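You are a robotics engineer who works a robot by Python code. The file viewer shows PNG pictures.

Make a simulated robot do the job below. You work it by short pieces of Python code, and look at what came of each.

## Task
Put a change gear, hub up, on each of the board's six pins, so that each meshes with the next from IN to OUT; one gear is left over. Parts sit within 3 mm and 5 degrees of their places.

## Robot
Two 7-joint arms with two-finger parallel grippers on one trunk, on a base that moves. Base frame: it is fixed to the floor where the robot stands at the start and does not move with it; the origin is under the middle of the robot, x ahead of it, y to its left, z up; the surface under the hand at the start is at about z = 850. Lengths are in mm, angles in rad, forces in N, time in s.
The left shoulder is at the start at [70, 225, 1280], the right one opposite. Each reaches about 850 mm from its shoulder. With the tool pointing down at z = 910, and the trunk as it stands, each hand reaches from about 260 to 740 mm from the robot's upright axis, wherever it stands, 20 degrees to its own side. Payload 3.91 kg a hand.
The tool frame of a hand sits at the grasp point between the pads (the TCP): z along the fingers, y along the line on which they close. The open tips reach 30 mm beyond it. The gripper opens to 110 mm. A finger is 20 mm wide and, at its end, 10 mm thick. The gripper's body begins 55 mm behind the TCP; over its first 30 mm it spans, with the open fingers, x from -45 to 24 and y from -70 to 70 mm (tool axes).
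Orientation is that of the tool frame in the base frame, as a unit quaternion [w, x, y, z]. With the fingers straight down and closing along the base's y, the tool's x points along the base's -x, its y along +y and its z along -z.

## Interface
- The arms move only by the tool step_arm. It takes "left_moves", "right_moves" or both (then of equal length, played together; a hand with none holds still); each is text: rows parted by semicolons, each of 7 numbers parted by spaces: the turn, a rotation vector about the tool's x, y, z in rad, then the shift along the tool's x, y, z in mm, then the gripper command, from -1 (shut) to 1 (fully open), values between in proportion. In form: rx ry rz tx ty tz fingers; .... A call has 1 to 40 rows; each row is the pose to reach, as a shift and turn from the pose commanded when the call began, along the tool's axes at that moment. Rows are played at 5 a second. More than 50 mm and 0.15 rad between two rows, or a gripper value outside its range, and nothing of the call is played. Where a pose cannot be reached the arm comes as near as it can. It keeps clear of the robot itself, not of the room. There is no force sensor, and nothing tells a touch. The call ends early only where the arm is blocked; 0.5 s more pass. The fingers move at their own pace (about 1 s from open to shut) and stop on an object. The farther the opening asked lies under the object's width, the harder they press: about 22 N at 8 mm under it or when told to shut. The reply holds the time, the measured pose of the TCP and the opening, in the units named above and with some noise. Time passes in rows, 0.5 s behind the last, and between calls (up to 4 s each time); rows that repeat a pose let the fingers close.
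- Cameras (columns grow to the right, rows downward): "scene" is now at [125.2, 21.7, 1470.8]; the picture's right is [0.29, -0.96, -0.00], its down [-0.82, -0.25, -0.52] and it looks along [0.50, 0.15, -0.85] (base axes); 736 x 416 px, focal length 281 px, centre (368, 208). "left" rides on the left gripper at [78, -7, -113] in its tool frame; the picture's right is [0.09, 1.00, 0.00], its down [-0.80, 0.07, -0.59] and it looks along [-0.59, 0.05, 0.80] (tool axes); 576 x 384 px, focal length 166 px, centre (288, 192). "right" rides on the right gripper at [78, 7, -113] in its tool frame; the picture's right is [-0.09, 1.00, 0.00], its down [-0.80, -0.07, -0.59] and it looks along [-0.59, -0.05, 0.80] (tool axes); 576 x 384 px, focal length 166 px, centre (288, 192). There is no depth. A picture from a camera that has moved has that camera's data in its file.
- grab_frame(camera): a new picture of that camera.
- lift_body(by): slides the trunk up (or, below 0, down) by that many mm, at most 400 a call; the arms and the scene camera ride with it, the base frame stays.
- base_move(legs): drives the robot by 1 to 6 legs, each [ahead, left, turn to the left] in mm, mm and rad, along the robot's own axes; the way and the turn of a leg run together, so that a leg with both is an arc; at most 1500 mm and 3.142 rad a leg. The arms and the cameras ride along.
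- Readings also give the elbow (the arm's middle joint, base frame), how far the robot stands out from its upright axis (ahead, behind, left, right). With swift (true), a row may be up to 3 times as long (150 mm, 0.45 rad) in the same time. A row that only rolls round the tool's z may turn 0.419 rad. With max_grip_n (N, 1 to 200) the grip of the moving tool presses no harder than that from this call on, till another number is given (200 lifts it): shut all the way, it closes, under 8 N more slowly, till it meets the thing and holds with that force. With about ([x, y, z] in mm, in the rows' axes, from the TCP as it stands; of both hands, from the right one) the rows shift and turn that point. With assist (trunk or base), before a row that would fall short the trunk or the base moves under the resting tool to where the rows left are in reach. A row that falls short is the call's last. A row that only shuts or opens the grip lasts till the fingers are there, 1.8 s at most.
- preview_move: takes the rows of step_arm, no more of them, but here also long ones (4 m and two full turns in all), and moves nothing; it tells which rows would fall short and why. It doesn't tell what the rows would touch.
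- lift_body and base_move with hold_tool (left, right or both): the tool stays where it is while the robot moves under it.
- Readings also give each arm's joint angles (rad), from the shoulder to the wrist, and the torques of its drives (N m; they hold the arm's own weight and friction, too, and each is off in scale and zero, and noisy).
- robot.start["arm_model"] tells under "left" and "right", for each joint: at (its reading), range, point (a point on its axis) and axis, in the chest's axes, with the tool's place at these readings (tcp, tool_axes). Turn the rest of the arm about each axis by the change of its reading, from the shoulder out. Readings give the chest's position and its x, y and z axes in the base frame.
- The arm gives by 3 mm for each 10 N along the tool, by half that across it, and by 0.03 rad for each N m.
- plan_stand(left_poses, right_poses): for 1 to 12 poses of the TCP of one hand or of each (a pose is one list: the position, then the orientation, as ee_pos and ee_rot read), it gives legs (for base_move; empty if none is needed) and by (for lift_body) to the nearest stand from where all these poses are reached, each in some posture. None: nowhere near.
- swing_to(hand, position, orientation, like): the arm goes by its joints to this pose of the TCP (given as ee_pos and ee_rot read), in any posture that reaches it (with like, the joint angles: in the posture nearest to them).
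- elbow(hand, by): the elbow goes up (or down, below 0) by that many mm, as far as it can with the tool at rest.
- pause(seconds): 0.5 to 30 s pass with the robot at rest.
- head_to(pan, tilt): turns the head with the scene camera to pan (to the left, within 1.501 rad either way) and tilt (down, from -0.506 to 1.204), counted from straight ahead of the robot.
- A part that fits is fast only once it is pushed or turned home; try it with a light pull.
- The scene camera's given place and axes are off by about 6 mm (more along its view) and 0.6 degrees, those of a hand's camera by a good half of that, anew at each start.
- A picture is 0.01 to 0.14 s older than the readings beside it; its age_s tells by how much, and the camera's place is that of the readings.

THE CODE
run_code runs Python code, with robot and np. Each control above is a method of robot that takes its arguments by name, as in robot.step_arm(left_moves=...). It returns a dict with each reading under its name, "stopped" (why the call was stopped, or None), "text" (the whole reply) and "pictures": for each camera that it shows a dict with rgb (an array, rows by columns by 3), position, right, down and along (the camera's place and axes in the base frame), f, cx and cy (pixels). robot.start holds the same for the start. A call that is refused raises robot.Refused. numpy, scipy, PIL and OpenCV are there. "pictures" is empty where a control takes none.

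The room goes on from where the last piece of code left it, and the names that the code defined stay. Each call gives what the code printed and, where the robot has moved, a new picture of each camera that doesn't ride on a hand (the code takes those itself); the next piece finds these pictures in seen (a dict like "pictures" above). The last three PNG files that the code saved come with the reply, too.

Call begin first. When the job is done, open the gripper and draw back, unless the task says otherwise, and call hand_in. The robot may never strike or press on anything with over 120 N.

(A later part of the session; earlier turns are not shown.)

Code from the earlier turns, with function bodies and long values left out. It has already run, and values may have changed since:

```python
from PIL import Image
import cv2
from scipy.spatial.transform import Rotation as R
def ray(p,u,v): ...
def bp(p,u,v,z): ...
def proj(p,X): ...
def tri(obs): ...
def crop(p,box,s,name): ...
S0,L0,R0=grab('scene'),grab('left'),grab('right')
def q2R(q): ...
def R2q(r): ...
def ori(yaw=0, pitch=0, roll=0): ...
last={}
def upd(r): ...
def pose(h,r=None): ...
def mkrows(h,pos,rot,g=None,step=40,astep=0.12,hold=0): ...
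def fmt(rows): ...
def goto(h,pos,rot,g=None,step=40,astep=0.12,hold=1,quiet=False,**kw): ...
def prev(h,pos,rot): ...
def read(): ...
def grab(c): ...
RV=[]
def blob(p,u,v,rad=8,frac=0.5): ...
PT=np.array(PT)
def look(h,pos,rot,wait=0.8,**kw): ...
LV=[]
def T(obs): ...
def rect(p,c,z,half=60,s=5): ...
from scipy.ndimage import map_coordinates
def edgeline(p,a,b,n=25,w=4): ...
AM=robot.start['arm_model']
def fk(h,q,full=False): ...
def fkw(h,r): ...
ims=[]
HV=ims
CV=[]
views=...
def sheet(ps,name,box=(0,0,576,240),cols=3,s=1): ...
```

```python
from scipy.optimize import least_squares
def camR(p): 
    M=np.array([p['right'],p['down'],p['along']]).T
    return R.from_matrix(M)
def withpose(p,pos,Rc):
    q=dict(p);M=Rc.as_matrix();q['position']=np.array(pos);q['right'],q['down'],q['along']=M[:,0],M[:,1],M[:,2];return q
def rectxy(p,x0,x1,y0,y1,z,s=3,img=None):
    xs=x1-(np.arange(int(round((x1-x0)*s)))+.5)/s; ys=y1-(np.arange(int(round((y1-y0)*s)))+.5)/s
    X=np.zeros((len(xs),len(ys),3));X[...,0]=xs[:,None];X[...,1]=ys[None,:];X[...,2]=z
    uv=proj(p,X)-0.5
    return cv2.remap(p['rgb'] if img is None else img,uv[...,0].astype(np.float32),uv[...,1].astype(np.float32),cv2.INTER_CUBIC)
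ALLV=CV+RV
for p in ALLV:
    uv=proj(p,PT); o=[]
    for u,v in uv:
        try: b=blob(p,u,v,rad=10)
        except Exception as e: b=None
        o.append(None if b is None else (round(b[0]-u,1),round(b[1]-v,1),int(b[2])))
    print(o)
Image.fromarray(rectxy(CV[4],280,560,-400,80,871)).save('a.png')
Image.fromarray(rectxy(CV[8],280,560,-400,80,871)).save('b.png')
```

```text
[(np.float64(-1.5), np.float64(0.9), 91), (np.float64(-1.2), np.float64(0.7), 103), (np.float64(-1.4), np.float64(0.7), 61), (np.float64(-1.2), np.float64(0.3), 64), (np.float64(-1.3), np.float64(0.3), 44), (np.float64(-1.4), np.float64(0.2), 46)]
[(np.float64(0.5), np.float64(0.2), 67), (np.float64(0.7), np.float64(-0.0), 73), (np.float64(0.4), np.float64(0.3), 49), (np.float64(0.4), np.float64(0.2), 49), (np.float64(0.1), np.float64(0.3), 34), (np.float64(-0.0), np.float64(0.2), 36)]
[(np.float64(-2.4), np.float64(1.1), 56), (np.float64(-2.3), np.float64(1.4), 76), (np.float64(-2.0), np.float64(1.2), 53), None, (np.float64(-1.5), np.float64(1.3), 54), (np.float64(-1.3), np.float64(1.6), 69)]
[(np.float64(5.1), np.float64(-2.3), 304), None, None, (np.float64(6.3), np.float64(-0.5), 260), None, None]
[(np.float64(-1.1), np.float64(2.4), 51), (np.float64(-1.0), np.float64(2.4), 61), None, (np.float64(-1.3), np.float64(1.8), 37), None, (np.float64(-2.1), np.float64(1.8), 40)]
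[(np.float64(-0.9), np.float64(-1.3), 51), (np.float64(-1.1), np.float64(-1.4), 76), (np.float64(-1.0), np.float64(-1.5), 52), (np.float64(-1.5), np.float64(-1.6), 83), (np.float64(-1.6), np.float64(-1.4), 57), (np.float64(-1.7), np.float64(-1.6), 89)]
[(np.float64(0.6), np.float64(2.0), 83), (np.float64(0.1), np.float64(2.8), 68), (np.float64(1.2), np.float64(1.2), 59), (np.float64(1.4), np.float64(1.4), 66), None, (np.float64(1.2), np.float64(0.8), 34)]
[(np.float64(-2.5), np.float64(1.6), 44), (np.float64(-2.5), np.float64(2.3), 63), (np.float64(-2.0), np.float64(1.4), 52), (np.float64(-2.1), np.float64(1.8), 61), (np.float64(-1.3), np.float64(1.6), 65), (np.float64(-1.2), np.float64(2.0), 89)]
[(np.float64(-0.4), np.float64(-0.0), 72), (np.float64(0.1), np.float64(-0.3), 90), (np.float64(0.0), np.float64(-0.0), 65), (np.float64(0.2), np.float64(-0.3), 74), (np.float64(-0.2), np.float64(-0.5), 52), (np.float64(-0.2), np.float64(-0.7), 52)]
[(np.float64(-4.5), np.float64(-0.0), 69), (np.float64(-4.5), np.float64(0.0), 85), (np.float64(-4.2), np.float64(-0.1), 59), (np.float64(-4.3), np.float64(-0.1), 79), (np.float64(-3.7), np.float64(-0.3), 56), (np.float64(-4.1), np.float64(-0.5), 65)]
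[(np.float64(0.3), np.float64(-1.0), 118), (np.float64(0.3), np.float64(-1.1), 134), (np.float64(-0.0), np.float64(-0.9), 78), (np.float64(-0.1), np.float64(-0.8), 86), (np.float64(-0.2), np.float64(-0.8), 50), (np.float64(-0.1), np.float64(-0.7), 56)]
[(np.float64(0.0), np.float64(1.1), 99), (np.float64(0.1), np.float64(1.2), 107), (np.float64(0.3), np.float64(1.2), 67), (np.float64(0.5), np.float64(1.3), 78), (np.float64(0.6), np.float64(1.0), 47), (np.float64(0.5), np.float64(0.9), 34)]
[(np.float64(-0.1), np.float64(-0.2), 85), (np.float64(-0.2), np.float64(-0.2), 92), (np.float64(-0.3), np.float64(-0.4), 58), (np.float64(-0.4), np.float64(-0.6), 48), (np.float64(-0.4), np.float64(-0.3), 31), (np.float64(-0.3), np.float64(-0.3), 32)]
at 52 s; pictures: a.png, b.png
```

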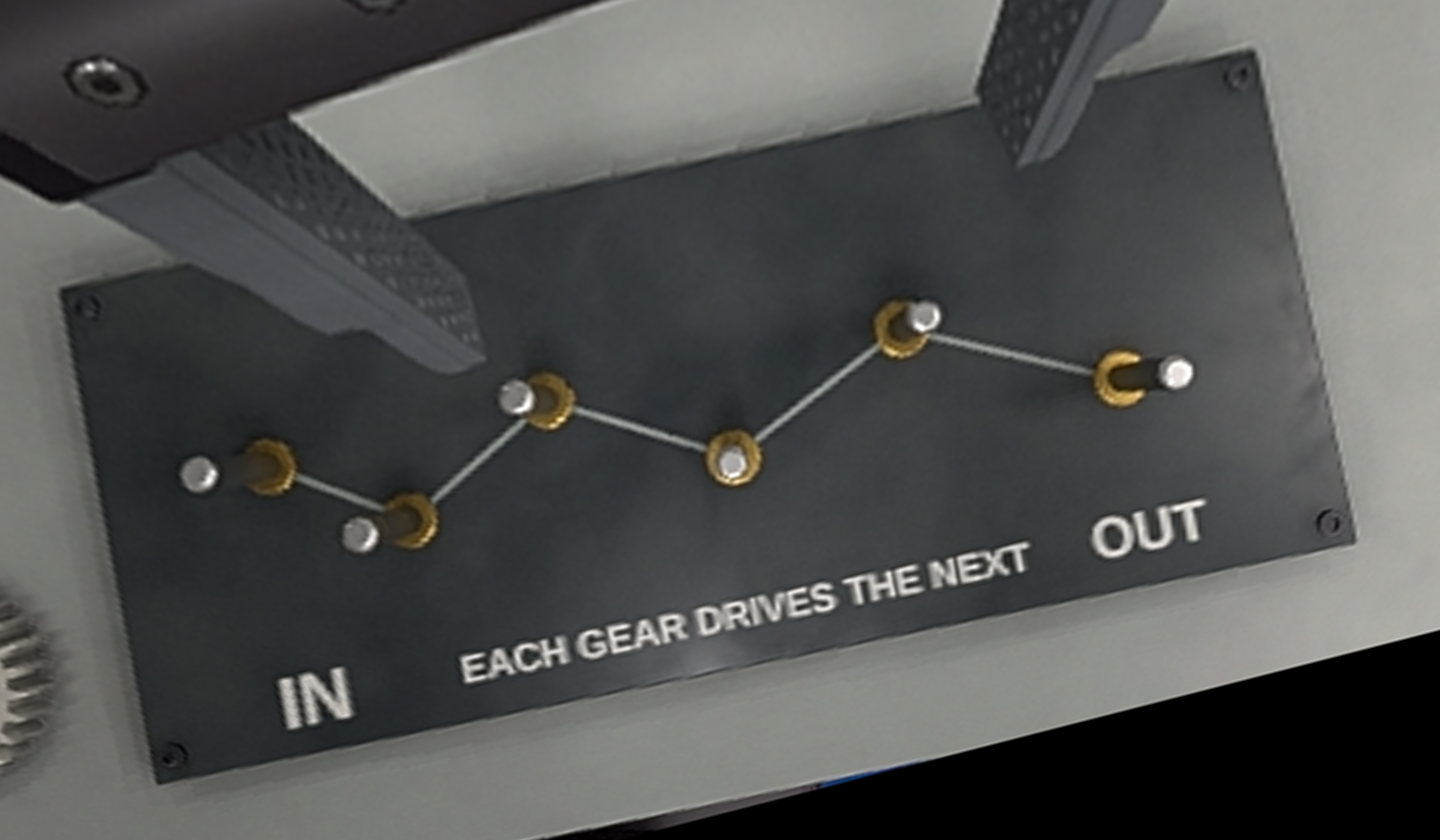

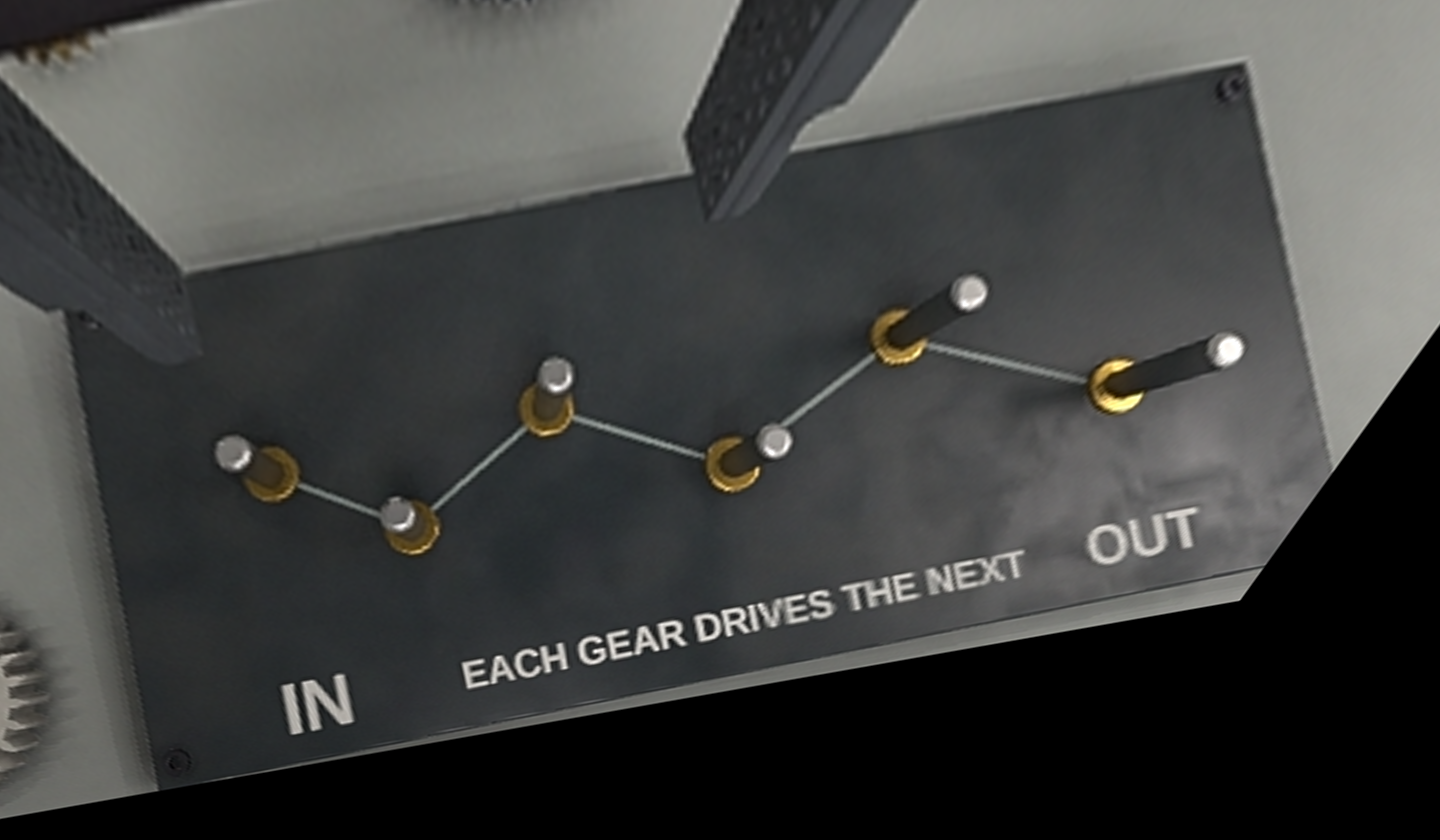

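```python
def gray(p):
    if 'g' not in p: p['g']=p['rgb'].astype(np.float32).min(2)
    return p['g']
def rpatch(p,c,half,s=3,img=None):
    return rectxy(p,c[0]-half,c[0]+half,c[1]-half,c[1]+half,c[2],s,gray(p) if img is None else img)
def subpeak(M):
    i,j=np.unravel_index(M.argmax(),M.shape)
    if i in(0,M.shape[0]-1) or j in(0,M.shape[1]-1): return None
    di=.5*(M[i-1,j]-M[i+1,j])/(M[i-1,j]-2*M[i,j]+M[i+1,j]); dj=.5*(M[i,j-1]-M[i,j+1])/(M[i,j-1]-2*M[i,j]+M[i,j+1])
    return i+di-(M.shape[0]-1)/2,j+dj-(M.shape[1]-1)/2,M[i,j]
def inside(p,c,half,m=2):
    X=np.array(c)+np.array([[1,1,0],[1,-1,0],[-1,1,0],[-1,-1,0]])*half
    if ((X-p['position'])@p['along']).min()<20: return False
    uv=proj(p,X); return (uv>m).all() and (uv[:,0]<p['rgb'].shape[1]-m).all() and (uv[:,1]<p['rgb'].shape[0]-m).all()
def match(p,c,tpl,search,thr=.7,s=3,img=None):
    half=tpl.shape[0]/s/2
    if not inside(p,c,half): return None
    M=cv2.matchTemplate(rpatch(p,c,half+search,s,img),tpl,cv2.TM_CCOEFF_NORMED)
    k=subpeak(M)
    if k is None or k[2]<thr: return None
    return proj(p,np.array(c)+[-k[0]/s,-k[1]/s,0])
def disc(r,half,s=3,blur=.6):
    a=(np.arange(int(2*half*s))+.5)/s-half
    d=np.hypot(a[:,None],a[None,:]); return (1/(1+np.exp((d-r)/(blur*.6)))).astype(np.float32)
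PINT=disc(4.7,7)
def px2b(u,v,z=871): return np.array([560-v/3,80-u/3,z])
TXT=[px2b(*uv) for uv in[(315,700),(490,662),(545,651),(600,640),(655,629),(715,617),(770,606),(825,595),(880,584),(940,572),(1000,562),(1120,535),(1175,524)]]
TH=[14]+[10]*10+[12,12]
TPL=[rpatch(CV[4],c,h) for c,h in zip(TXT,TH)]
TXT=np.array(TXT)
def detect(p,pins,txt,search):
    o=[]
    for j,c in enumerate(pins):
        k=match(p,c,PINT,search,.75)
        if k is not None:o.append((j,k))
    for j,c in enumerate(txt):
        k=match(p,c,TPL[j],search,.72)
        if k is not None:o.append((6+j,k))
    return o
OBS=[detect(p,PT,TXT,7) for p in ALLV]
print([[j for j,k in o] for o in OBS])
def ba(V,OBS,pins,txt,sp=1.2,sr=.004):
    n=len(V)
    def unpack(x):
        he=x[:6];zt,zb=x[6:8];pn=x[8:20].reshape(6,2);tx=x[20:20+2*len(txt)].reshape(-1,2);d=x[20+2*len(txt):].reshape(n,6)
        X=np.vstack([np.c_[pn,np.full(6,zt)],np.c_[tx,np.full(len(tx),zb)]])
        Q=[]
        for p,e in zip(V,d):
            Rc=camR(p)
            Q.append(withpose(p,p['position']+Rc.apply(he[:3])+e[:3],R.from_rotvec(e[3:]*.001)*Rc*R.from_rotvec(he[3:]*.001)))
        return he,X,d,Q
    def f(x):
        he,X,d,Q=unpack(x);r=[he[:3]/4,he[3:]/6,(d[:,:3]/sp).ravel(),(d[:,3:]*.001/sr).ravel()]
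        for q,o in zip(Q,OBS):
            if o: r.append(((proj(q,X[[j for j,k in o]])-np.array([k for j,k in o]))/.15).ravel())
        return np.concatenate(r)
    x0=np.r_[np.zeros(6),pins[:,2].mean(),txt[0,2],pins[:,:2].ravel(),txt[:,:2].ravel(),np.zeros(6*n)]
    s=least_squares(f,x0,loss='soft_l1',f_scale=2,max_nfev=60)
    cov=np.linalg.inv(s.jac.T@s.jac)
    return unpack(s.x)+(np.sqrt(np.diag(cov))[:8],)
he,X,d,Q,sd=ba(ALLV,OBS,PT,TXT)
OBS=[detect(q,X[:6],X[6:],2) for q in Q]
he,X,d,Q,sd=ba(ALLV,OBS,X[:6],X[6:])
print(he.round(2),sd.round(2));print(X[:7].round(2));print(np.linalg.norm(np.diff(X[:6],axis=0),axis=1));print(d.round(1))
print([round(float(np.sqrt(np.mean([(proj(q,X[j])-k)**2 for j,k in o]))),2) for q,o in zip(Q,OBS)],[len(o) for o in OBS])
```

```text
[[0, 1, 2, 3, 4, 5, 8, 9, 10, 11, 12, 13, 14, 15, 16, 17, 18], [0, 1, 2, 3, 4, 5, 9, 10, 11, 12, 13, 14, 15, 16, 17, 18], [0, 1, 2, 3, 4, 5, 6, 7, 8, 9, 10, 11, 12, 13, 14, 15, 16], [2, 3, 4, 5, 6, 7, 8, 9, 10, 11, 12, 13, 14, 15], [0, 1, 2, 3, 4, 5, 6, 7, 8, 9, 10, 11, 12, 13, 14, 15, 16, 17, 18], [0, 1, 2, 3, 4, 5, 6, 7, 8, 9, 10, 11, 12], [0, 1, 2, 3, 4, 5, 7, 8, 9, 10, 11, 12, 13, 14, 15, 16, 17, 18], [0, 1, 2, 3, 4, 5, 6, 7, 8, 9, 10, 11, 12, 13, 14, 15, 16, 17, 18], [0, 1, 2, 3, 4, 5, 6, 7, 8, 9, 10, 11, 12, 13, 14, 15, 16, 17, 18], [0, 1, 2, 3, 4, 5, 7, 8, 9, 10, 11, 12, 13, 14, 15, 16, 17, 18], [0, 1, 2, 3, 4, 5, 9, 10, 11, 12, 13, 14, 15, 16, 17, 18], [0, 1, 2, 3, 4, 5, 8, 9, 10, 11, 12, 13, 14, 15, 16, 17, 18], [0, 1, 2, 3, 4, 5, 7, 8, 9, 10, 11, 12, 13, 14, 15, 16, 17, 18]]
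[ 3.78  0.28  6.39 -6.23 -1.35 -3.27] [1.4  1.75 2.1  2.77 2.48 3.17 2.47 2.53]
[[ 407.38   -6.78  897.  ]
 [ 389.9   -53.79  897.  ]
 [ 429.66  -98.68  897.  ]
 [ 411.19 -161.1   897.  ]
 [ 453.92 -216.71  897.  ]
 [ 437.79 -290.15  897.  ]
 [ 330.02  -21.78  864.27]]
[50.16042674 59.96774303 65.09527426 70.13068047 75.19307654]
[[ 0.   0.6  0.   0.8  0.   1.7]
 [ 0.  -0.2  0.1  0.5  0.4 -0.4]
 [-0.3 -0.2 -0.2 -0.4 -0.  -1. ]
 [-1.   0.9  0.8  0.1 -1.   1.5]
 [ 0.4 -0.2 -0.4 -0.  -0.3  0.9]
 [ 0.7  0.  -0.9 -1.8 -0.  -1.2]
 [-0.5 -1.8  0.3 -0.4 -0.6 -0.6]
 [-1.  -0.4  0.1  0.1 -0.1  1.3]
 [ 1.  -0.4 -0.2  0.3  0.2  0.8]
 [ 0.2  1.   0.8  0.7 -3.5  1.2]
 [ 0.6 -0.8  0.8 -0.1 -1.5 -1.1]
 [-0.9  0.  -0.4  0.6  0.4 -1.9]
 [ 0.7  1.4 -0.8  0.2  1.8 -0.8]]
[0.06, 0.05, 0.04, 0.04, 0.16, 0.07, 0.03, 0.06, 0.04, 0.04, 0.04, 0.04, 0.06] [16, 16, 17, 14, 19, 11, 18, 19, 19, 18, 15, 17, 18]
at 52 s; pictures: none, as the robot has not moved
```

```python
HE=he.copy();PIN=X[:6].copy();TXT=X[6:].copy();ZB=TXT[0,2]
# rebuild templates from refined pose
TPL=[rpatch(Q[8] if j<11 else Q[9],c,h) for j,(c,h) in enumerate(zip(TXT,TH))]
def cal(p):
    Rc=camR(p); q=withpose(p,p['position']+Rc.apply(HE[:3]),Rc*R.from_rotvec(HE[3:]*.001)); q['raw']=p; return q
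def zoom(q,c,halfpx=50,s=8):
    u,v=proj(q,c);b=(int(u)-halfpx,int(v)-halfpx,int(u)+halfpx,int(v)+halfpx)
    return Image.fromarray(q['rgb']).crop(b).resize((2*halfpx*s,2*halfpx*s),Image.BICUBIC),b
def hcat(ims,name,cols=None):
    ims=[Image.fromarray(i) if isinstance(i,np.ndarray) else i for i in ims];cols=cols or len(ims)
    w,h=max(i.width for i in ims),max(i.height for i in ims)
    S=Image.new('RGB',(w*cols,h*((len(ims)+cols-1)//cols)))
    for k,i in enumerate(ims): S.paste(i,((k%cols)*w,(k//cols)*h))
    S.save(name)
hcat([rectxy(Q[k],280,380,60,160,862,5) for k in(2,4,8)]+[rectxy(LV[1],280,380,60,160,860,5),rectxy(LV[0],275,385,275,385,860,4.5),rectxy(LV[2],405,505,125,225,860,5)],'a.png',3)
hcat([zoom(Q[8],PIN[1],22,14)[0],zoom(Q[8],PIN[5],22,14)[0],zoom(Q[9],PIN[0],22,14)[0]],'b.png')
```

```text
at 52 s; pictures: a.png, b.png
```

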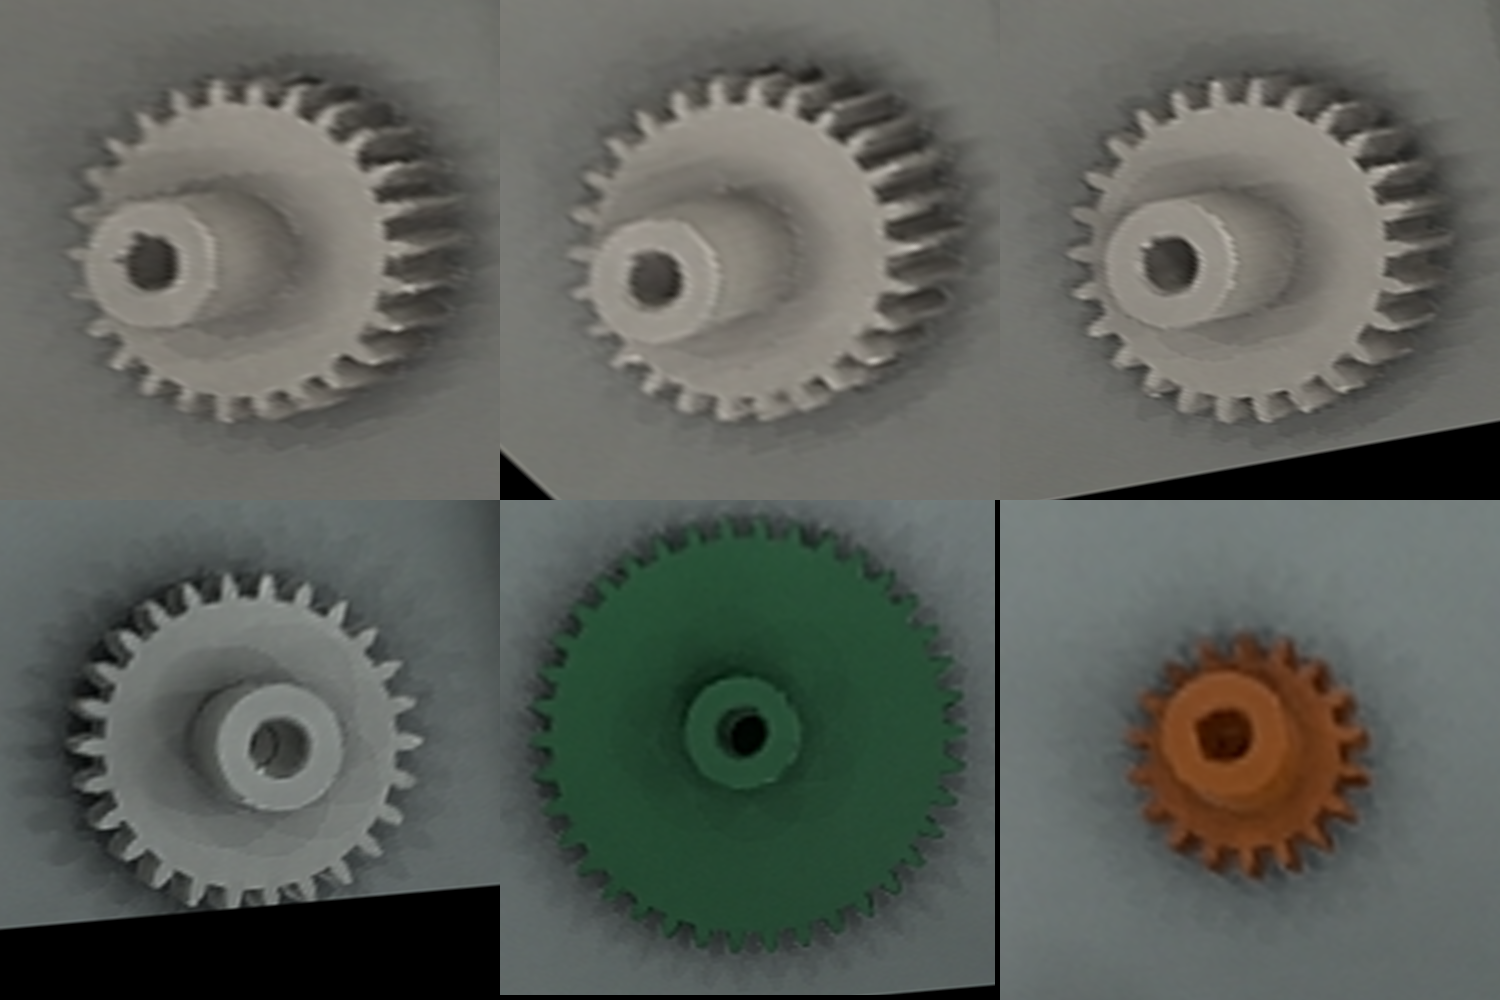

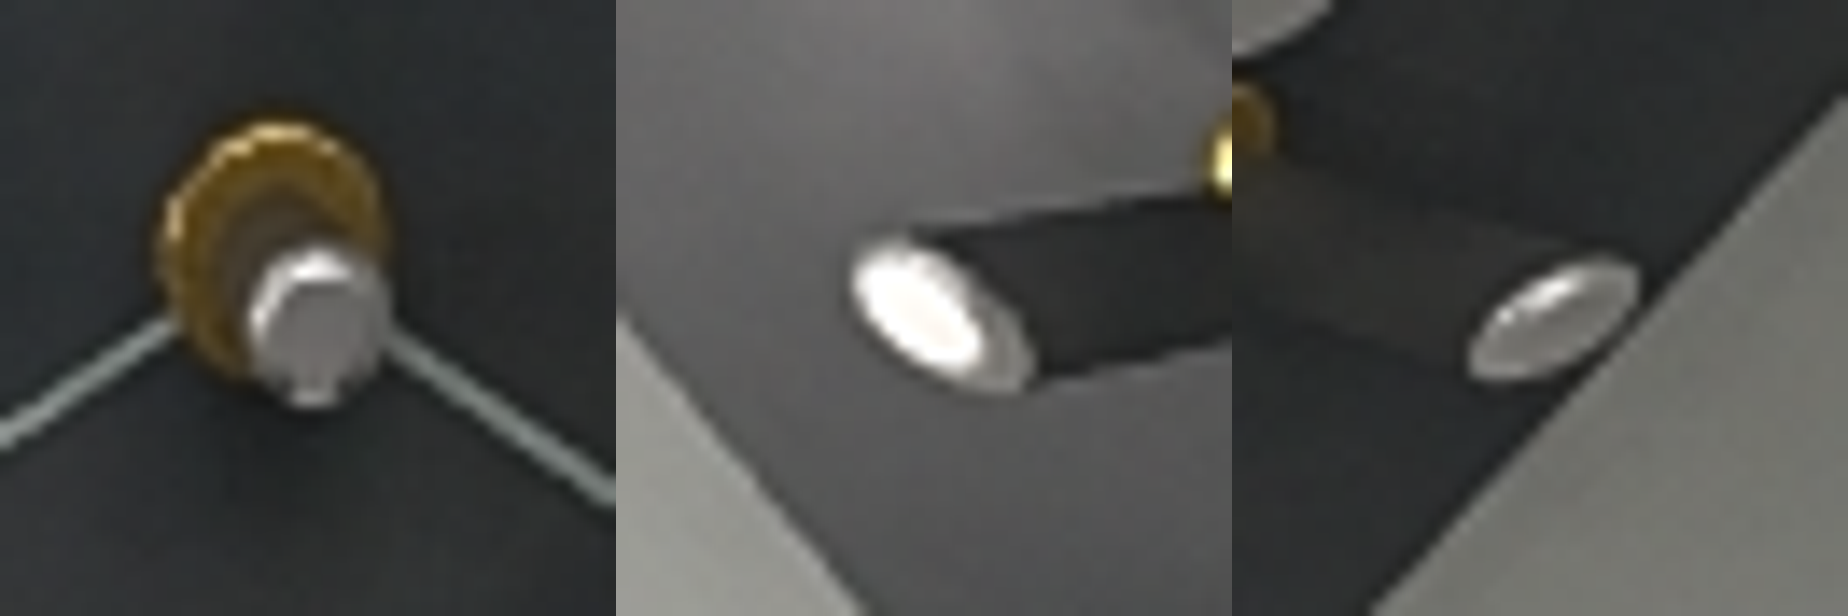

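```python
import time
GP=dict(th=10.,hh=14.,rh=12.,rb=5.4,wp=1.5,sl=0.3,da=2.4,dd=3.0)
def sd_gear(x,y,N,ph,G):
    rp=1.25*N; r=np.hypot(x,y); a=np.arctan2(y,x)-ph
    pa=2*np.pi/N; a=np.abs((a+pa/2)%pa-pa/2)
    w=G['wp']-G['sl']*np.maximum(r-rp,0)-0.4*G['sl']*np.minimum(r-rp,0)
    return np.maximum(np.minimum(w-a*r,rp+G['da']-r),rp-G['dd']-r)
def soft(s,b): return 1/(1+np.exp(np.clip(-s/b,-30,30)))
def gear_layers(o,D,c,Rg,N,ph,G,b):
    # c: centre of the toothed disc's top face
    o=Rg.inv().apply(o-c);D=Rg.inv().apply(D)
    sx,sy=D[:,0]/D[:,2],D[:,1]/D[:,2]
    at=lambda z:(o[0]+sx*(z-o[2]),o[1]+sy*(z-o[2]))
    x,y=at(0);st=sd_gear(x,y,N,ph,G);ss=st
    for z in np.linspace(0,-G['th'],7)[1:]: ss=np.maximum(ss,sd_gear(*at(z),N,ph,G))
    xh,yh=at(G['hh']);rh=np.hypot(xh,yh)
    dx,dy=xh-x,yh-y;t=np.clip(-(x*dx+y*dy)/(dx*dx+dy*dy+1e-9),0,1);rs=np.hypot(x+t*dx,y+t*dy)
    ms=[soft(ss,b),soft(st,b),soft(G['rh']-rs,b),soft(G['rh']-rh,b),soft(G['rb']-rh,b)]
    L=[];rem=1
    for m in ms[::-1]: L.append(rem*m);rem=rem*(1-m)
    L.append(rem)
    return L[::-1],x,y,ss,rs
def gearfit(qs,c,N,ph=None,free=('x','y','z','ph'),G=None,Rg=None,masks=None,show=None,b=.28,verbose=True):
    G=dict(G or GP);Rg=Rg or R.identity();c=np.array(c,float)
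    if isinstance(qs,dict): qs=[qs];masks=None if masks is None else [masks]
    P=dict(G,x=c[0],y=c[1],z=c[2],ph=(ph or 0.)*N,tx=0.,ty=0.)
    def setup(P):
        out=[];c=np.array([P['x'],P['y'],P['z']]);Rr=R.from_rotvec([P['tx']*.01,P['ty']*.01,0])*Rg
        for k,q in enumerate(qs):
            H,W=q['rgb'].shape[:2]
            an=np.linspace(0,6.28,24);ro=1.25*N+6
            ring=np.vstack([np.c_[ro*np.cos(an),ro*np.sin(an),0*an+z] for z in(-10,0)]+[np.c_[16*np.cos(an),16*np.sin(an),0*an+15]])
            uv=proj(q,c+Rr.apply(ring));m=np.zeros((H,W),np.uint8)
            cv2.fillConvexPoly(m,cv2.convexHull(uv.astype(np.int32)),1)
            if masks is not None and masks[k] is not None: m&=masks[k].astype(np.uint8)
            v,u=np.nonzero(m)
            D=q['along']+np.outer((u+.5-q['cx'])/q['f'],q['right'])+np.outer((v+.5-q['cy'])/q['f'],q['down'])
            L,x,y,ss,rs=gear_layers(q['position'],D,c,Rr,N,P['ph']/N,P,b)
            a=np.arctan2(y,x);r=np.hypot(x,y);one=np.ones_like(a)
            F=[one]+[f(k*a) for k in(1,2,3,4) for f in(np.cos,np.sin)]
            ao=np.exp(-np.maximum(rs-P['rh'],0)/6)
            bas=[F+[np.clip(r-1.25*N,-4,10)/10],F[:7]+[np.clip(r-1.25*N,-4,10)/10],F[:3]+[ao,ao*F[1],ao*F[2]],F[:3],F[:1],F[:1]]
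            out.append((q,u,v,D,q['rgb'][v,u].astype(float),[np.array(x).T for x in bas]))
        return out
    def model(P,dat,Wt=None):
        c=np.array([P['x'],P['y'],P['z']]);Rr=R.from_rotvec([P['tx']*.01,P['ty']*.01,0])*Rg;res=[]
        for k,(q,u,v,D,I,bas) in enumerate(dat):
            L=gear_layers(q['position'],D,c,Rr,N,P['ph']/N,P,b)[0]
            A=np.hstack([l[:,None]*B for l,B in zip(L,bas)]);Aw=A if Wt is None else A*Wt[k][:,None]
            co=np.linalg.solve(Aw.T@A+1e-2*np.eye(A.shape[1]),Aw.T@I);res.append(A@co-I)
        return res
    dat=setup(P)
    if ph is None:
        cs=[sum((r**2).sum() for r in model(dict(P,ph=t),dat)) for t in np.arange(8)*np.pi/4];P['ph']=np.argmin(cs)*np.pi/4
    Wt=None
    for it in range(12):
        if it in(2,5): dat=setup(P);Wt=None
        r0=model(P,dat,Wt)
        e=[np.linalg.norm(r,axis=1) for r in r0];Wt=[1/(1+(x/(4*np.median(x)+5))**2) for x in e]
        r0=model(P,dat,Wt);w=np.concatenate([np.repeat(np.sqrt(x),3) for x in Wt]);f0=np.concatenate([r.ravel() for r in r0])*w
        J=np.array([(np.concatenate([r.ravel() for r in model(dict(P,**{k:P[k]+.03}),dat,Wt)])*w-f0)/.03 for k in free]).T
        dx=np.linalg.solve(J.T@J+np.eye(len(free))*10,-J.T@f0)*(1.5 if it<9 else 1)
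        dx=dx/max(1,np.abs(dx).max()/2)
        for k,x in zip(free,dx):P[k]+=x
        if np.abs(dx).max()<.015 and it>5:break
    r0=model(P,dat,Wt);P['rms']=float(np.sqrt(np.mean(np.concatenate(r0)**2)));P['ph']=(P['ph']%(2*np.pi))/N;P['c']=np.array([P['x'],P['y'],P['z']]);P['N']=N
    if verbose: print('N',N,{k:round(float(P[k] if k!='ph' else np.degrees(P[k])),2) for k in list(free)+['rms']},'last',round(float(np.abs(dx).max()),3))
    if show:
        ims=[]
        for (q,u,v,D,I,bas),r in zip(dat,r0):
            im=q['rgb'].copy();im[v,u]=np.clip(I+r,0,255);bx=(u.min()-4,v.min()-4,u.max()+5,v.max()+5);s=max(1,int(480/max(bx[2]-bx[0],bx[3]-bx[1])))
            for a in(q['rgb'],im): 
                t=Image.fromarray(a).crop(bx);ims.append(t.resize((t.width*s,t.height*s),Image.BICUBIC))
        hcat(ims,show,min(4,len(ims)))
    return P
def count(q,c,r):
    a=np.arange(720)*np.pi/360;best=None
    out=0
    for dr in(-1,0,1):
        uv=proj(q,np.array(c)+np.c_[(r+dr)*np.cos(a),(r+dr)*np.sin(a),0*a])-.5
        out=out+np.stack([map_coordinates(q['rgb'][...,k].astype(float),[uv[:,1],uv[:,0]],order=1) for k in range(3)],1)
    F=np.linalg.norm(np.abs(np.fft.rfft(out,axis=0)),axis=1);F[:9]=0
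    return [(int(k),int(F[k]/720)) for k in np.argsort(-F)[:3]]
print(count(Q[8],(330,112,862),32.5),count(LV[0],(331,329,860),47),count(LV[2],(453.5,175.5,860),22.5))
t=time.time()
W=gearfit([Q[2],Q[4],Q[7],Q[8]],(330,113,862),26,show='a.png')
W=gearfit([Q[2],Q[4],Q[7],Q[8]],W['c'],26,W['ph'],free=('x','y','z','ph','th','hh','rh','rb','wp','sl','da','dd'),show='a.png');print(time.time()-t)
```

```text
[(26, 73), (52, 24), (27, 17)] [(39, 8), (40, 8), (38, 5)] [(18, 18), (17, 17), (19, 15)]
N 26 {'x': 329.86, 'y': 111.74, 'z': 862.37, 'ph': 8.06, 'rms': 10.06} last 0.005
N 26 {'x': 329.91, 'y': 111.49, 'z': 862.5, 'ph': 8.08, 'th': 5.75, 'hh': 14.51, 'rh': 11.97, 'rb': 5.1, 'wp': 1.4, 'sl': 0.4, 'da': 2.15, 'dd': 3.04, 'rms': 8.88} last 0.107
4.868663311004639
at 52 s; pictures: a.png
```

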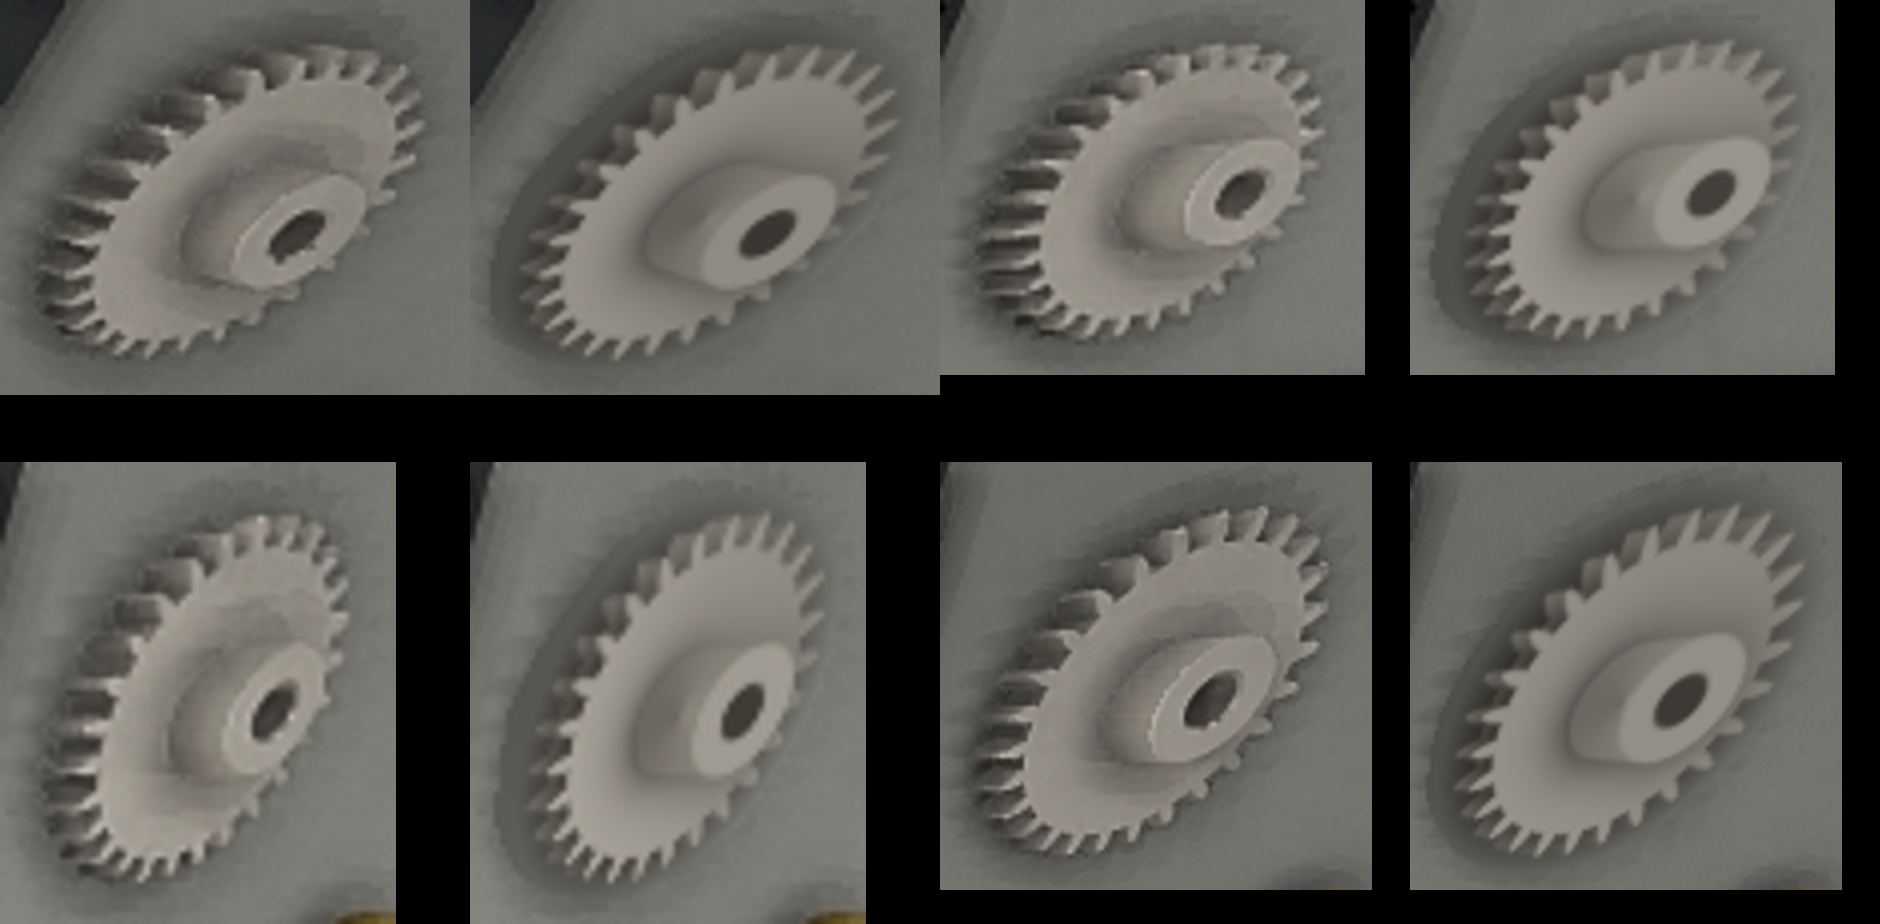

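```python
GP.update(hh=14.2,wp=1.42,sl=0.37,da=2.3,rb=5.2)
for N in(16,18,20): O=gearfit([Q[1],Q[4],Q[7],Q[8]],(452,175,862.4),N)
for N in(36,38,40): gearfit(LV[0],(331,329,858),N)
for N in(28,30,32): gearfit(LV[1],bp(LV[1],1458/3,610/3,860),N)
print(prev('right',(640,-90,965),ori(11)))
p=cal(look('right',(640,-90,965),ori(11)));crop(p,(0,0,576,260),3,'a.png');BV=[p]
print(last['right_joint angles'],last['chest position'])
```

```text
N 16 {'x': 450.28, 'y': 170.0, 'z': 867.35, 'ph': 13.45, 'rms': 14.96} last 0.173
N 18 {'x': 451.51, 'y': 177.13, 'z': 862.98, 'ph': 1.18, 'rms': 10.72} last 0.15
N 20 {'x': 451.15, 'y': 175.35, 'z': 863.45, 'ph': 8.95, 'rms': 14.77} last 0.323
N 36 {'x': 332.26, 'y': 329.55, 'z': 863.34, 'ph': 5.29, 'rms': 4.79} last 0.271
N 38 {'x': 332.67, 'y': 330.0, 'z': 858.38, 'ph': 6.04, 'rms': 3.87} last 0.391
N 40 {'x': 332.82, 'y': 330.7, 'z': 849.53, 'ph': 7.02, 'rms': 4.95} last 0.368
N 28 {'x': 491.87, 'y': 538.79, 'z': 862.27, 'ph': 4.48, 'rms': 14.02} last 0.705
N 30 {'x': 490.9, 'y': 535.14, 'z': 863.42, 'ph': 4.92, 'rms': 13.22} last 0.019
N 32 {'x': 495.56, 'y': 547.56, 'z': 856.29, 'ph': 0.09, 'rms': 13.45} last 0.366
every row is in reach
right at [642.8 -91.2 966.6] err [ 2.8 -1.2  1.6] [ 0.25 -0.21 -0.33] gap 110.0 stop None t 54.3
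  settled [642.7 -90.8 966.4]
[1.656, -0.03, -2.217, 0.665, -1.197, 0.552, 2.159] [6.1, 2.4, 1285.5]
at 55 s; pictures: scene, a.png
```

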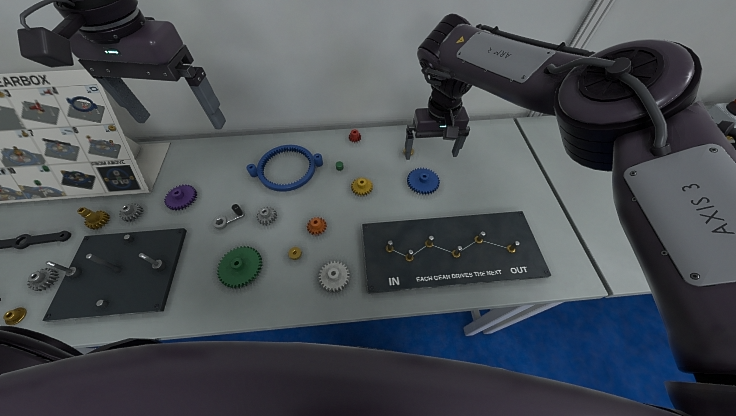

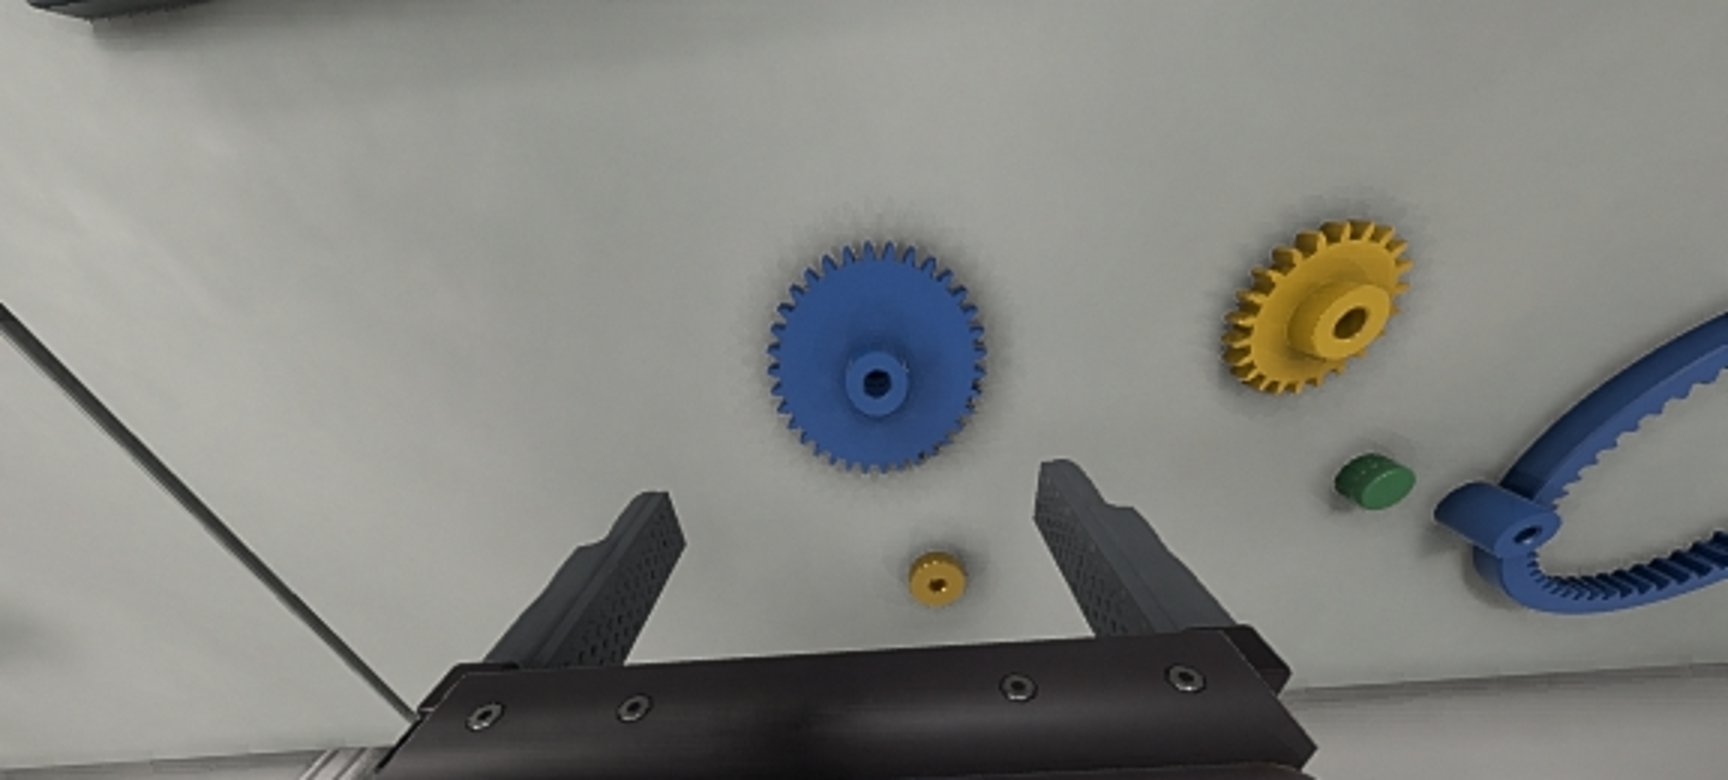

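```python
def hubguess(p,u,v,z=876.5):
    c=bp(p,u,v,z);c[2]-=14.2;return c
cb=hubguess(p,877/3,383/3);cy=hubguess(p,1350/3,321/3);print(cb,cy)
print(count(p,cb,42.5),count(p,cy,27.5))
B=gearfit(p,cb,34,show='a.png');Y=gearfit(p,cy,22,show='b.png')
O=gearfit([Q[1],Q[4],Q[7],Q[8]],(451.5,177,862.4),18)
cp=hubguess(LV[0],1266/3,650/3,872.5);print(cp)
for N in(28,30,32): gearfit([LV[0]],cp,N)
cr=hubguess(S0,401,125.5);print(cr)
for N in(12,14,16): gearfit([S0],cr,N,free=('x','y','ph'),b=.8)
print('wall foot',bp(p,1300/3,690/3,852.4),bp(p,1700/3,664/3,852.4),bp(p,100/3,765/3,852.4))
print('red',tri([(S0,401.3,125),(L0,455/2,381/2),(R0,789/2,357/2),(HV[2],396/2,206/2),(HV[0],1362/2,670/2)]))
```

```text
[624.09662604 -83.98996849 862.3       ] [585.53127608  81.3855447  862.3       ]
[(34, 32), (35, 23), (33, 21)] [(22, 52), (21, 44), (23, 23)]
N 34 {'x': 625.59, 'y': -83.64, 'z': 857.58, 'ph': 0.13, 'rms': 5.84} last 0.004
N 22 {'x': 586.45, 'y': 82.4, 'z': 861.82, 'ph': 1.55, 'rms': 10.08} last 0.006
N 18 {'x': 451.58, 'y': 177.52, 'z': 862.8, 'ph': 1.02, 'rms': 10.72} last 0.035
[500.46414374 552.61553773 858.3       ]
N 28 {'x': 493.21, 'y': 542.61, 'z': 866.38, 'ph': 12.67, 'rms': 11.97} last 0.101
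N 30 {'x': 502.27, 'y': 554.74, 'z': 855.74, 'ph': 3.41, 'rms': 9.44} last 0.003
N 32 {'x': 509.2, 'y': 563.84, 'z': 848.23, 'ph': 6.33, 'rms': 11.78} last 0.016
[780.40226832 117.50920939 862.3       ]
N 12 {'x': 779.43, 'y': 115.24, 'ph': 6.29, 'rms': 11.33} last 0.013
N 14 {'x': 781.81, 'y': 114.8, 'ph': 3.85, 'rms': 7.23} last 0.012
N 16 {'x': 780.19, 'y': 116.49, 'ph': 13.24, 'rms': 11.02} last 0.023
wall foot [799.70697942 222.27076093 852.4       ] [749.79176243 460.14739475 852.4       ] [ 979.07905538 -650.57429017  852.4       ]
red (array([772.89136539, 120.63776082, 872.969739  ]), [array([-2. ,  2.8]), array([-4.2,  2.8]), array([-2.1,  1. ]), array([-2.8,  2.3]), array([-1.6, -1.4])])
at 55 s; pictures: a.png, b.png
```

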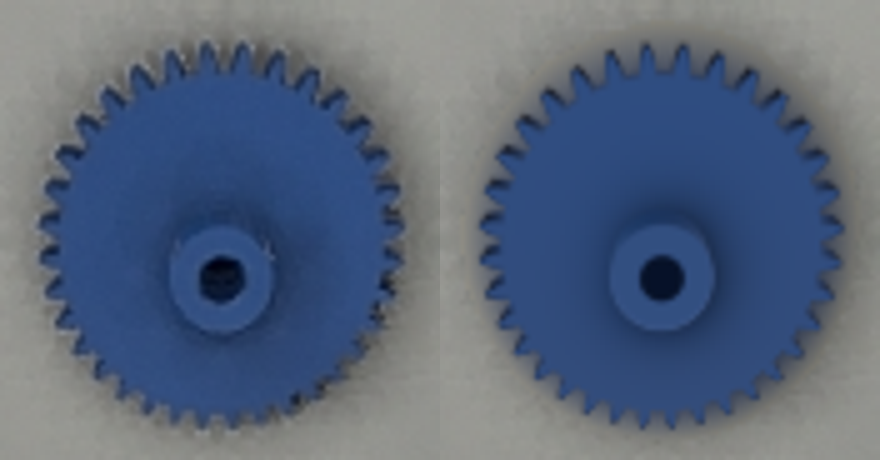

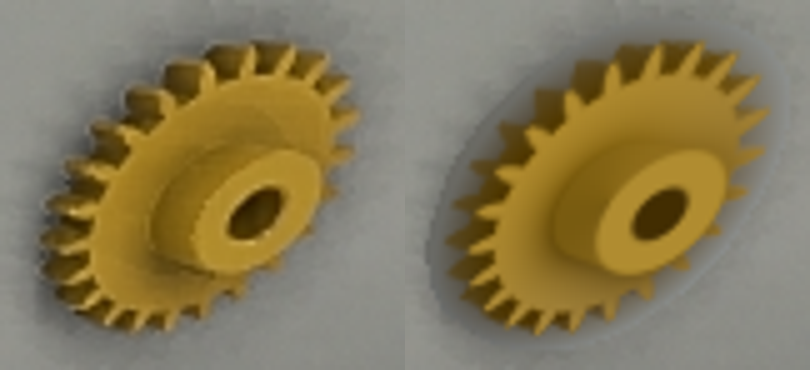

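```python
goto('right',(520,-200,1020),ori(30))
for a in[(100,15,25),(100,15,-25)]:
    print(a,ori(*a).apply([0,0,1]).round(2),prev('right',(430,-220,1020),ori(*a)))
a=[a for a in[(100,15,25),(100,15,-25)] if ori(*a).apply([0,0,1])[0]<-.2][0]
p=cal(look('right',(430,-220,1020),ori(*a)));crop(p,(0,0,576,384),3,'a.png');KV=[p]
print(last['right_joint angles'],last['stands out'])
```

```text
right at [ 520.7 -202.7 1020.9] err [ 0.7 -2.7  0.9] [-0.14  0.08 -0.09] gap 110.0 stop None t 57.5
(100, 15, 25) [ 0.46 -0.16 -0.88] every row is in reach
(100, 15, -25) [-0.38 -0.3  -0.88] every row is in reach
right at [ 429.7 -217.6 1018.8] err [-0.3  2.4 -1.2] [ 0.06  0.03 -0.06] gap 110.0 stop None t 60.4
  settled [ 429.6 -217.2 1018.8]
[2.087, 0.283, -2.447, 1.665, -1.33, 0.681, 0.935] [560.0, 265.0, 524.0, 369.0]
at 61 s; pictures: scene, a.png
```

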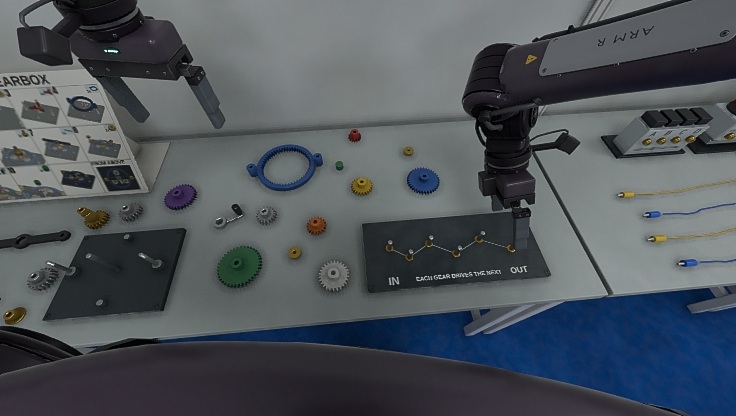

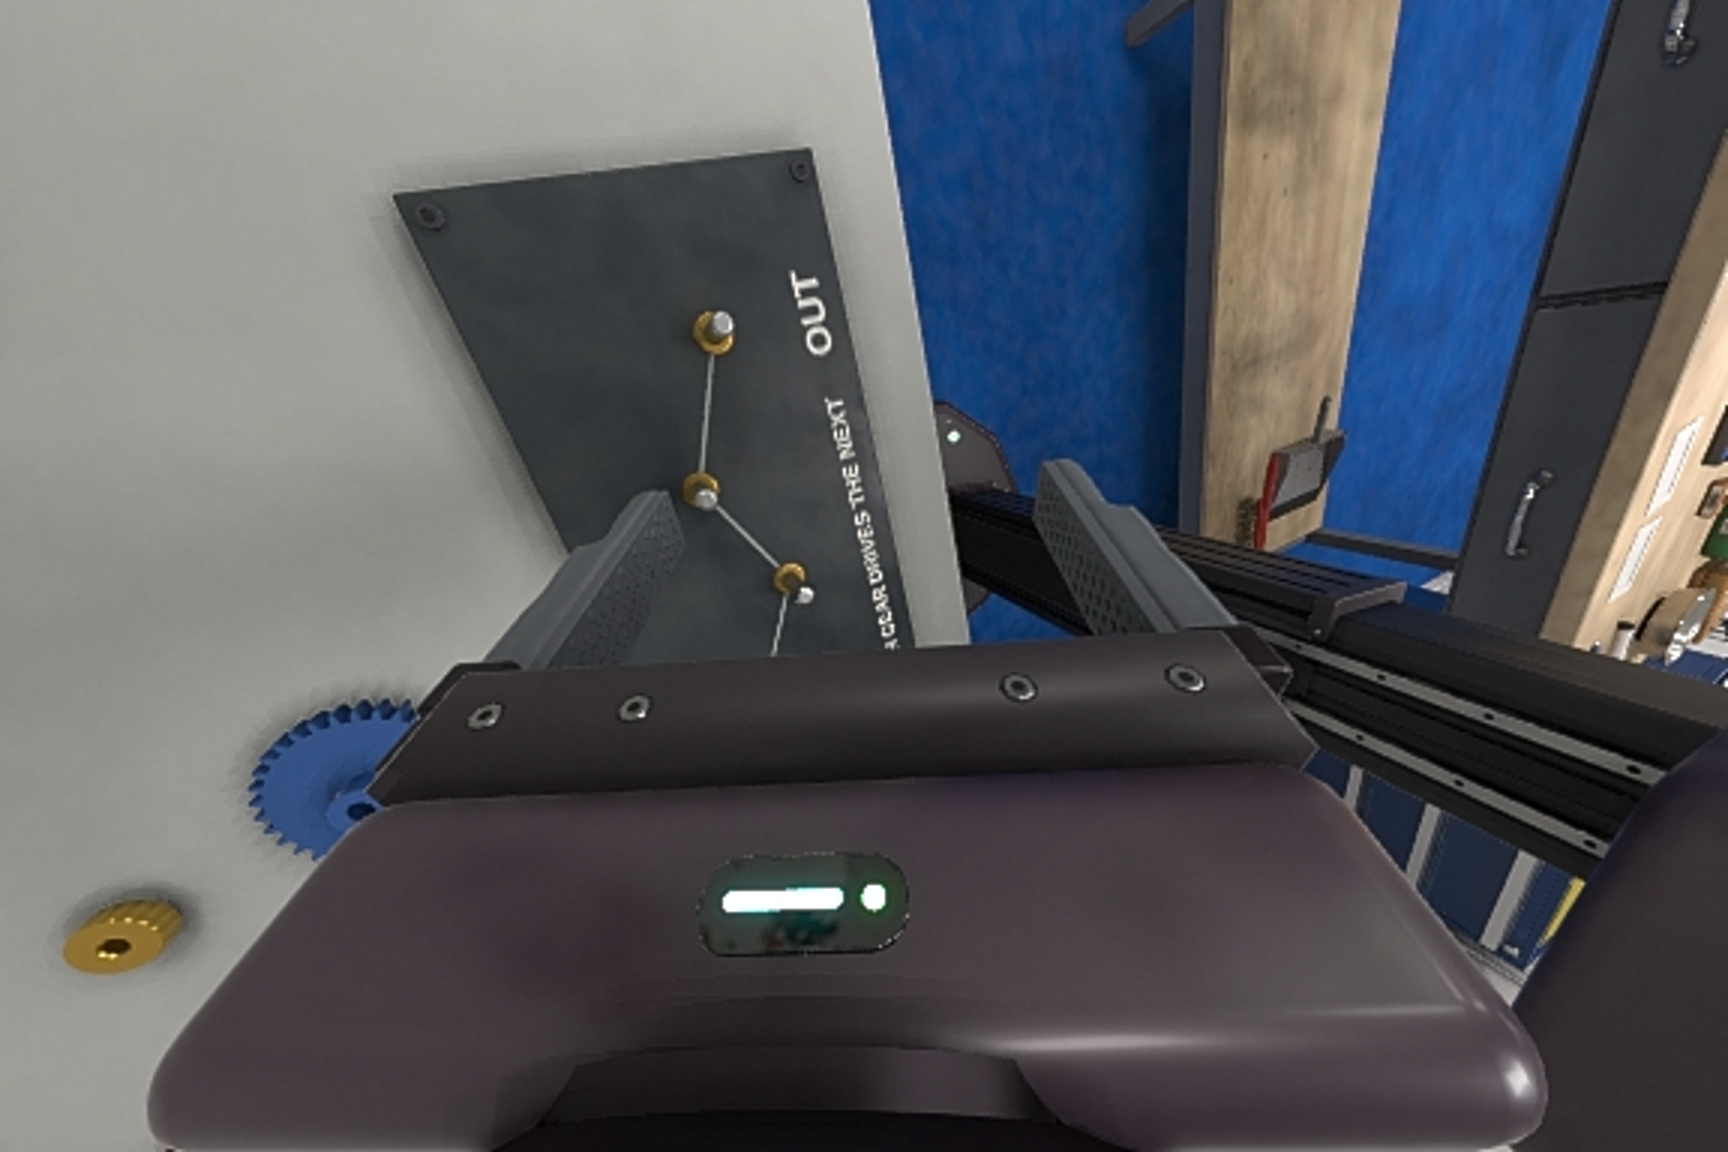

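```python
p=KV[0]
def onplane(p,u,v,y):
    d=ray(p,u/3,v/3);return p['position']+d*(y-p['position'][1])/d[1]
print([onplane(p,u,v,y).round(0) for u,v,y in[(1381,678,-30),(1634,769,-30),(1360,738,30),(1590,845,30),(1690,745,-80)]])
goto('right',(450,-230,1040),ori(30))
r=upd(robot.base_move(legs=[[0,0,0.192],[0,150,0]]));print(r['text'])
p=cal(grab('right'));crop(p,(0,0,576,260),3,'a.png')
```

```text
[array([-43., -30., 966.]), array([ -45.,  -30., 1084.]), array([-46.,  30., 965.]), array([ -45.,   30., 1084.]), array([  18.,  -80., 1101.])]
right at [ 449.7 -230.  1040.6] err [-0.3  0.   0.6] [ 0.06 -0.22  0.13] gap 110.0 stop None t 64.4
time_s: 67.2
left_ee_pos: [333.1, 551.5, 1214.9]
left_ee_rot: [0.0, -0.097, 0.995, 0.0]
left_finger_gap: 110.0
left_joint angles: [2.798, 0.843, -2.552, 1.871, -1.466, 0.681, 2.251]
left_joint torques: [10.72, -8.63, 6.65, -3.78, 0.18, -0.04, -0.04]
left_elbow: [39.1, 609.7, 1474.4]
right_ee_pos: [455.7, 7.7, 1039.8]
right_ee_rot: [0.001, -0.352, 0.936, 0.001]
right_finger_gap: 110.0
right_joint angles: [2.178, 0.808, -2.272, 1.972, -1.19, 0.278, 2.121]
right_joint torques: [9.27, -3.58, 7.07, -1.96, -0.17, -0.06, -0.01]
right_elbow: [305.4, -229.2, 1399.5]
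trunk travel left (down, up): [-780.0, 160.0]
robot x, y, heading: [-30.2, 147.8, 0.194]
stands out: [499.0, 265.0, 524.0, 509.0]
chest position: [-23.6, 149.2, 1283.4]
chest axes: [[0.9816, 0.191, -0.0036], [-0.191, 0.9816, -0.001], [0.0034, 0.0017, 1.0]]
head pan, tilt: [0.099, 0.998]
at 67 s; pictures: scene, a.png
```

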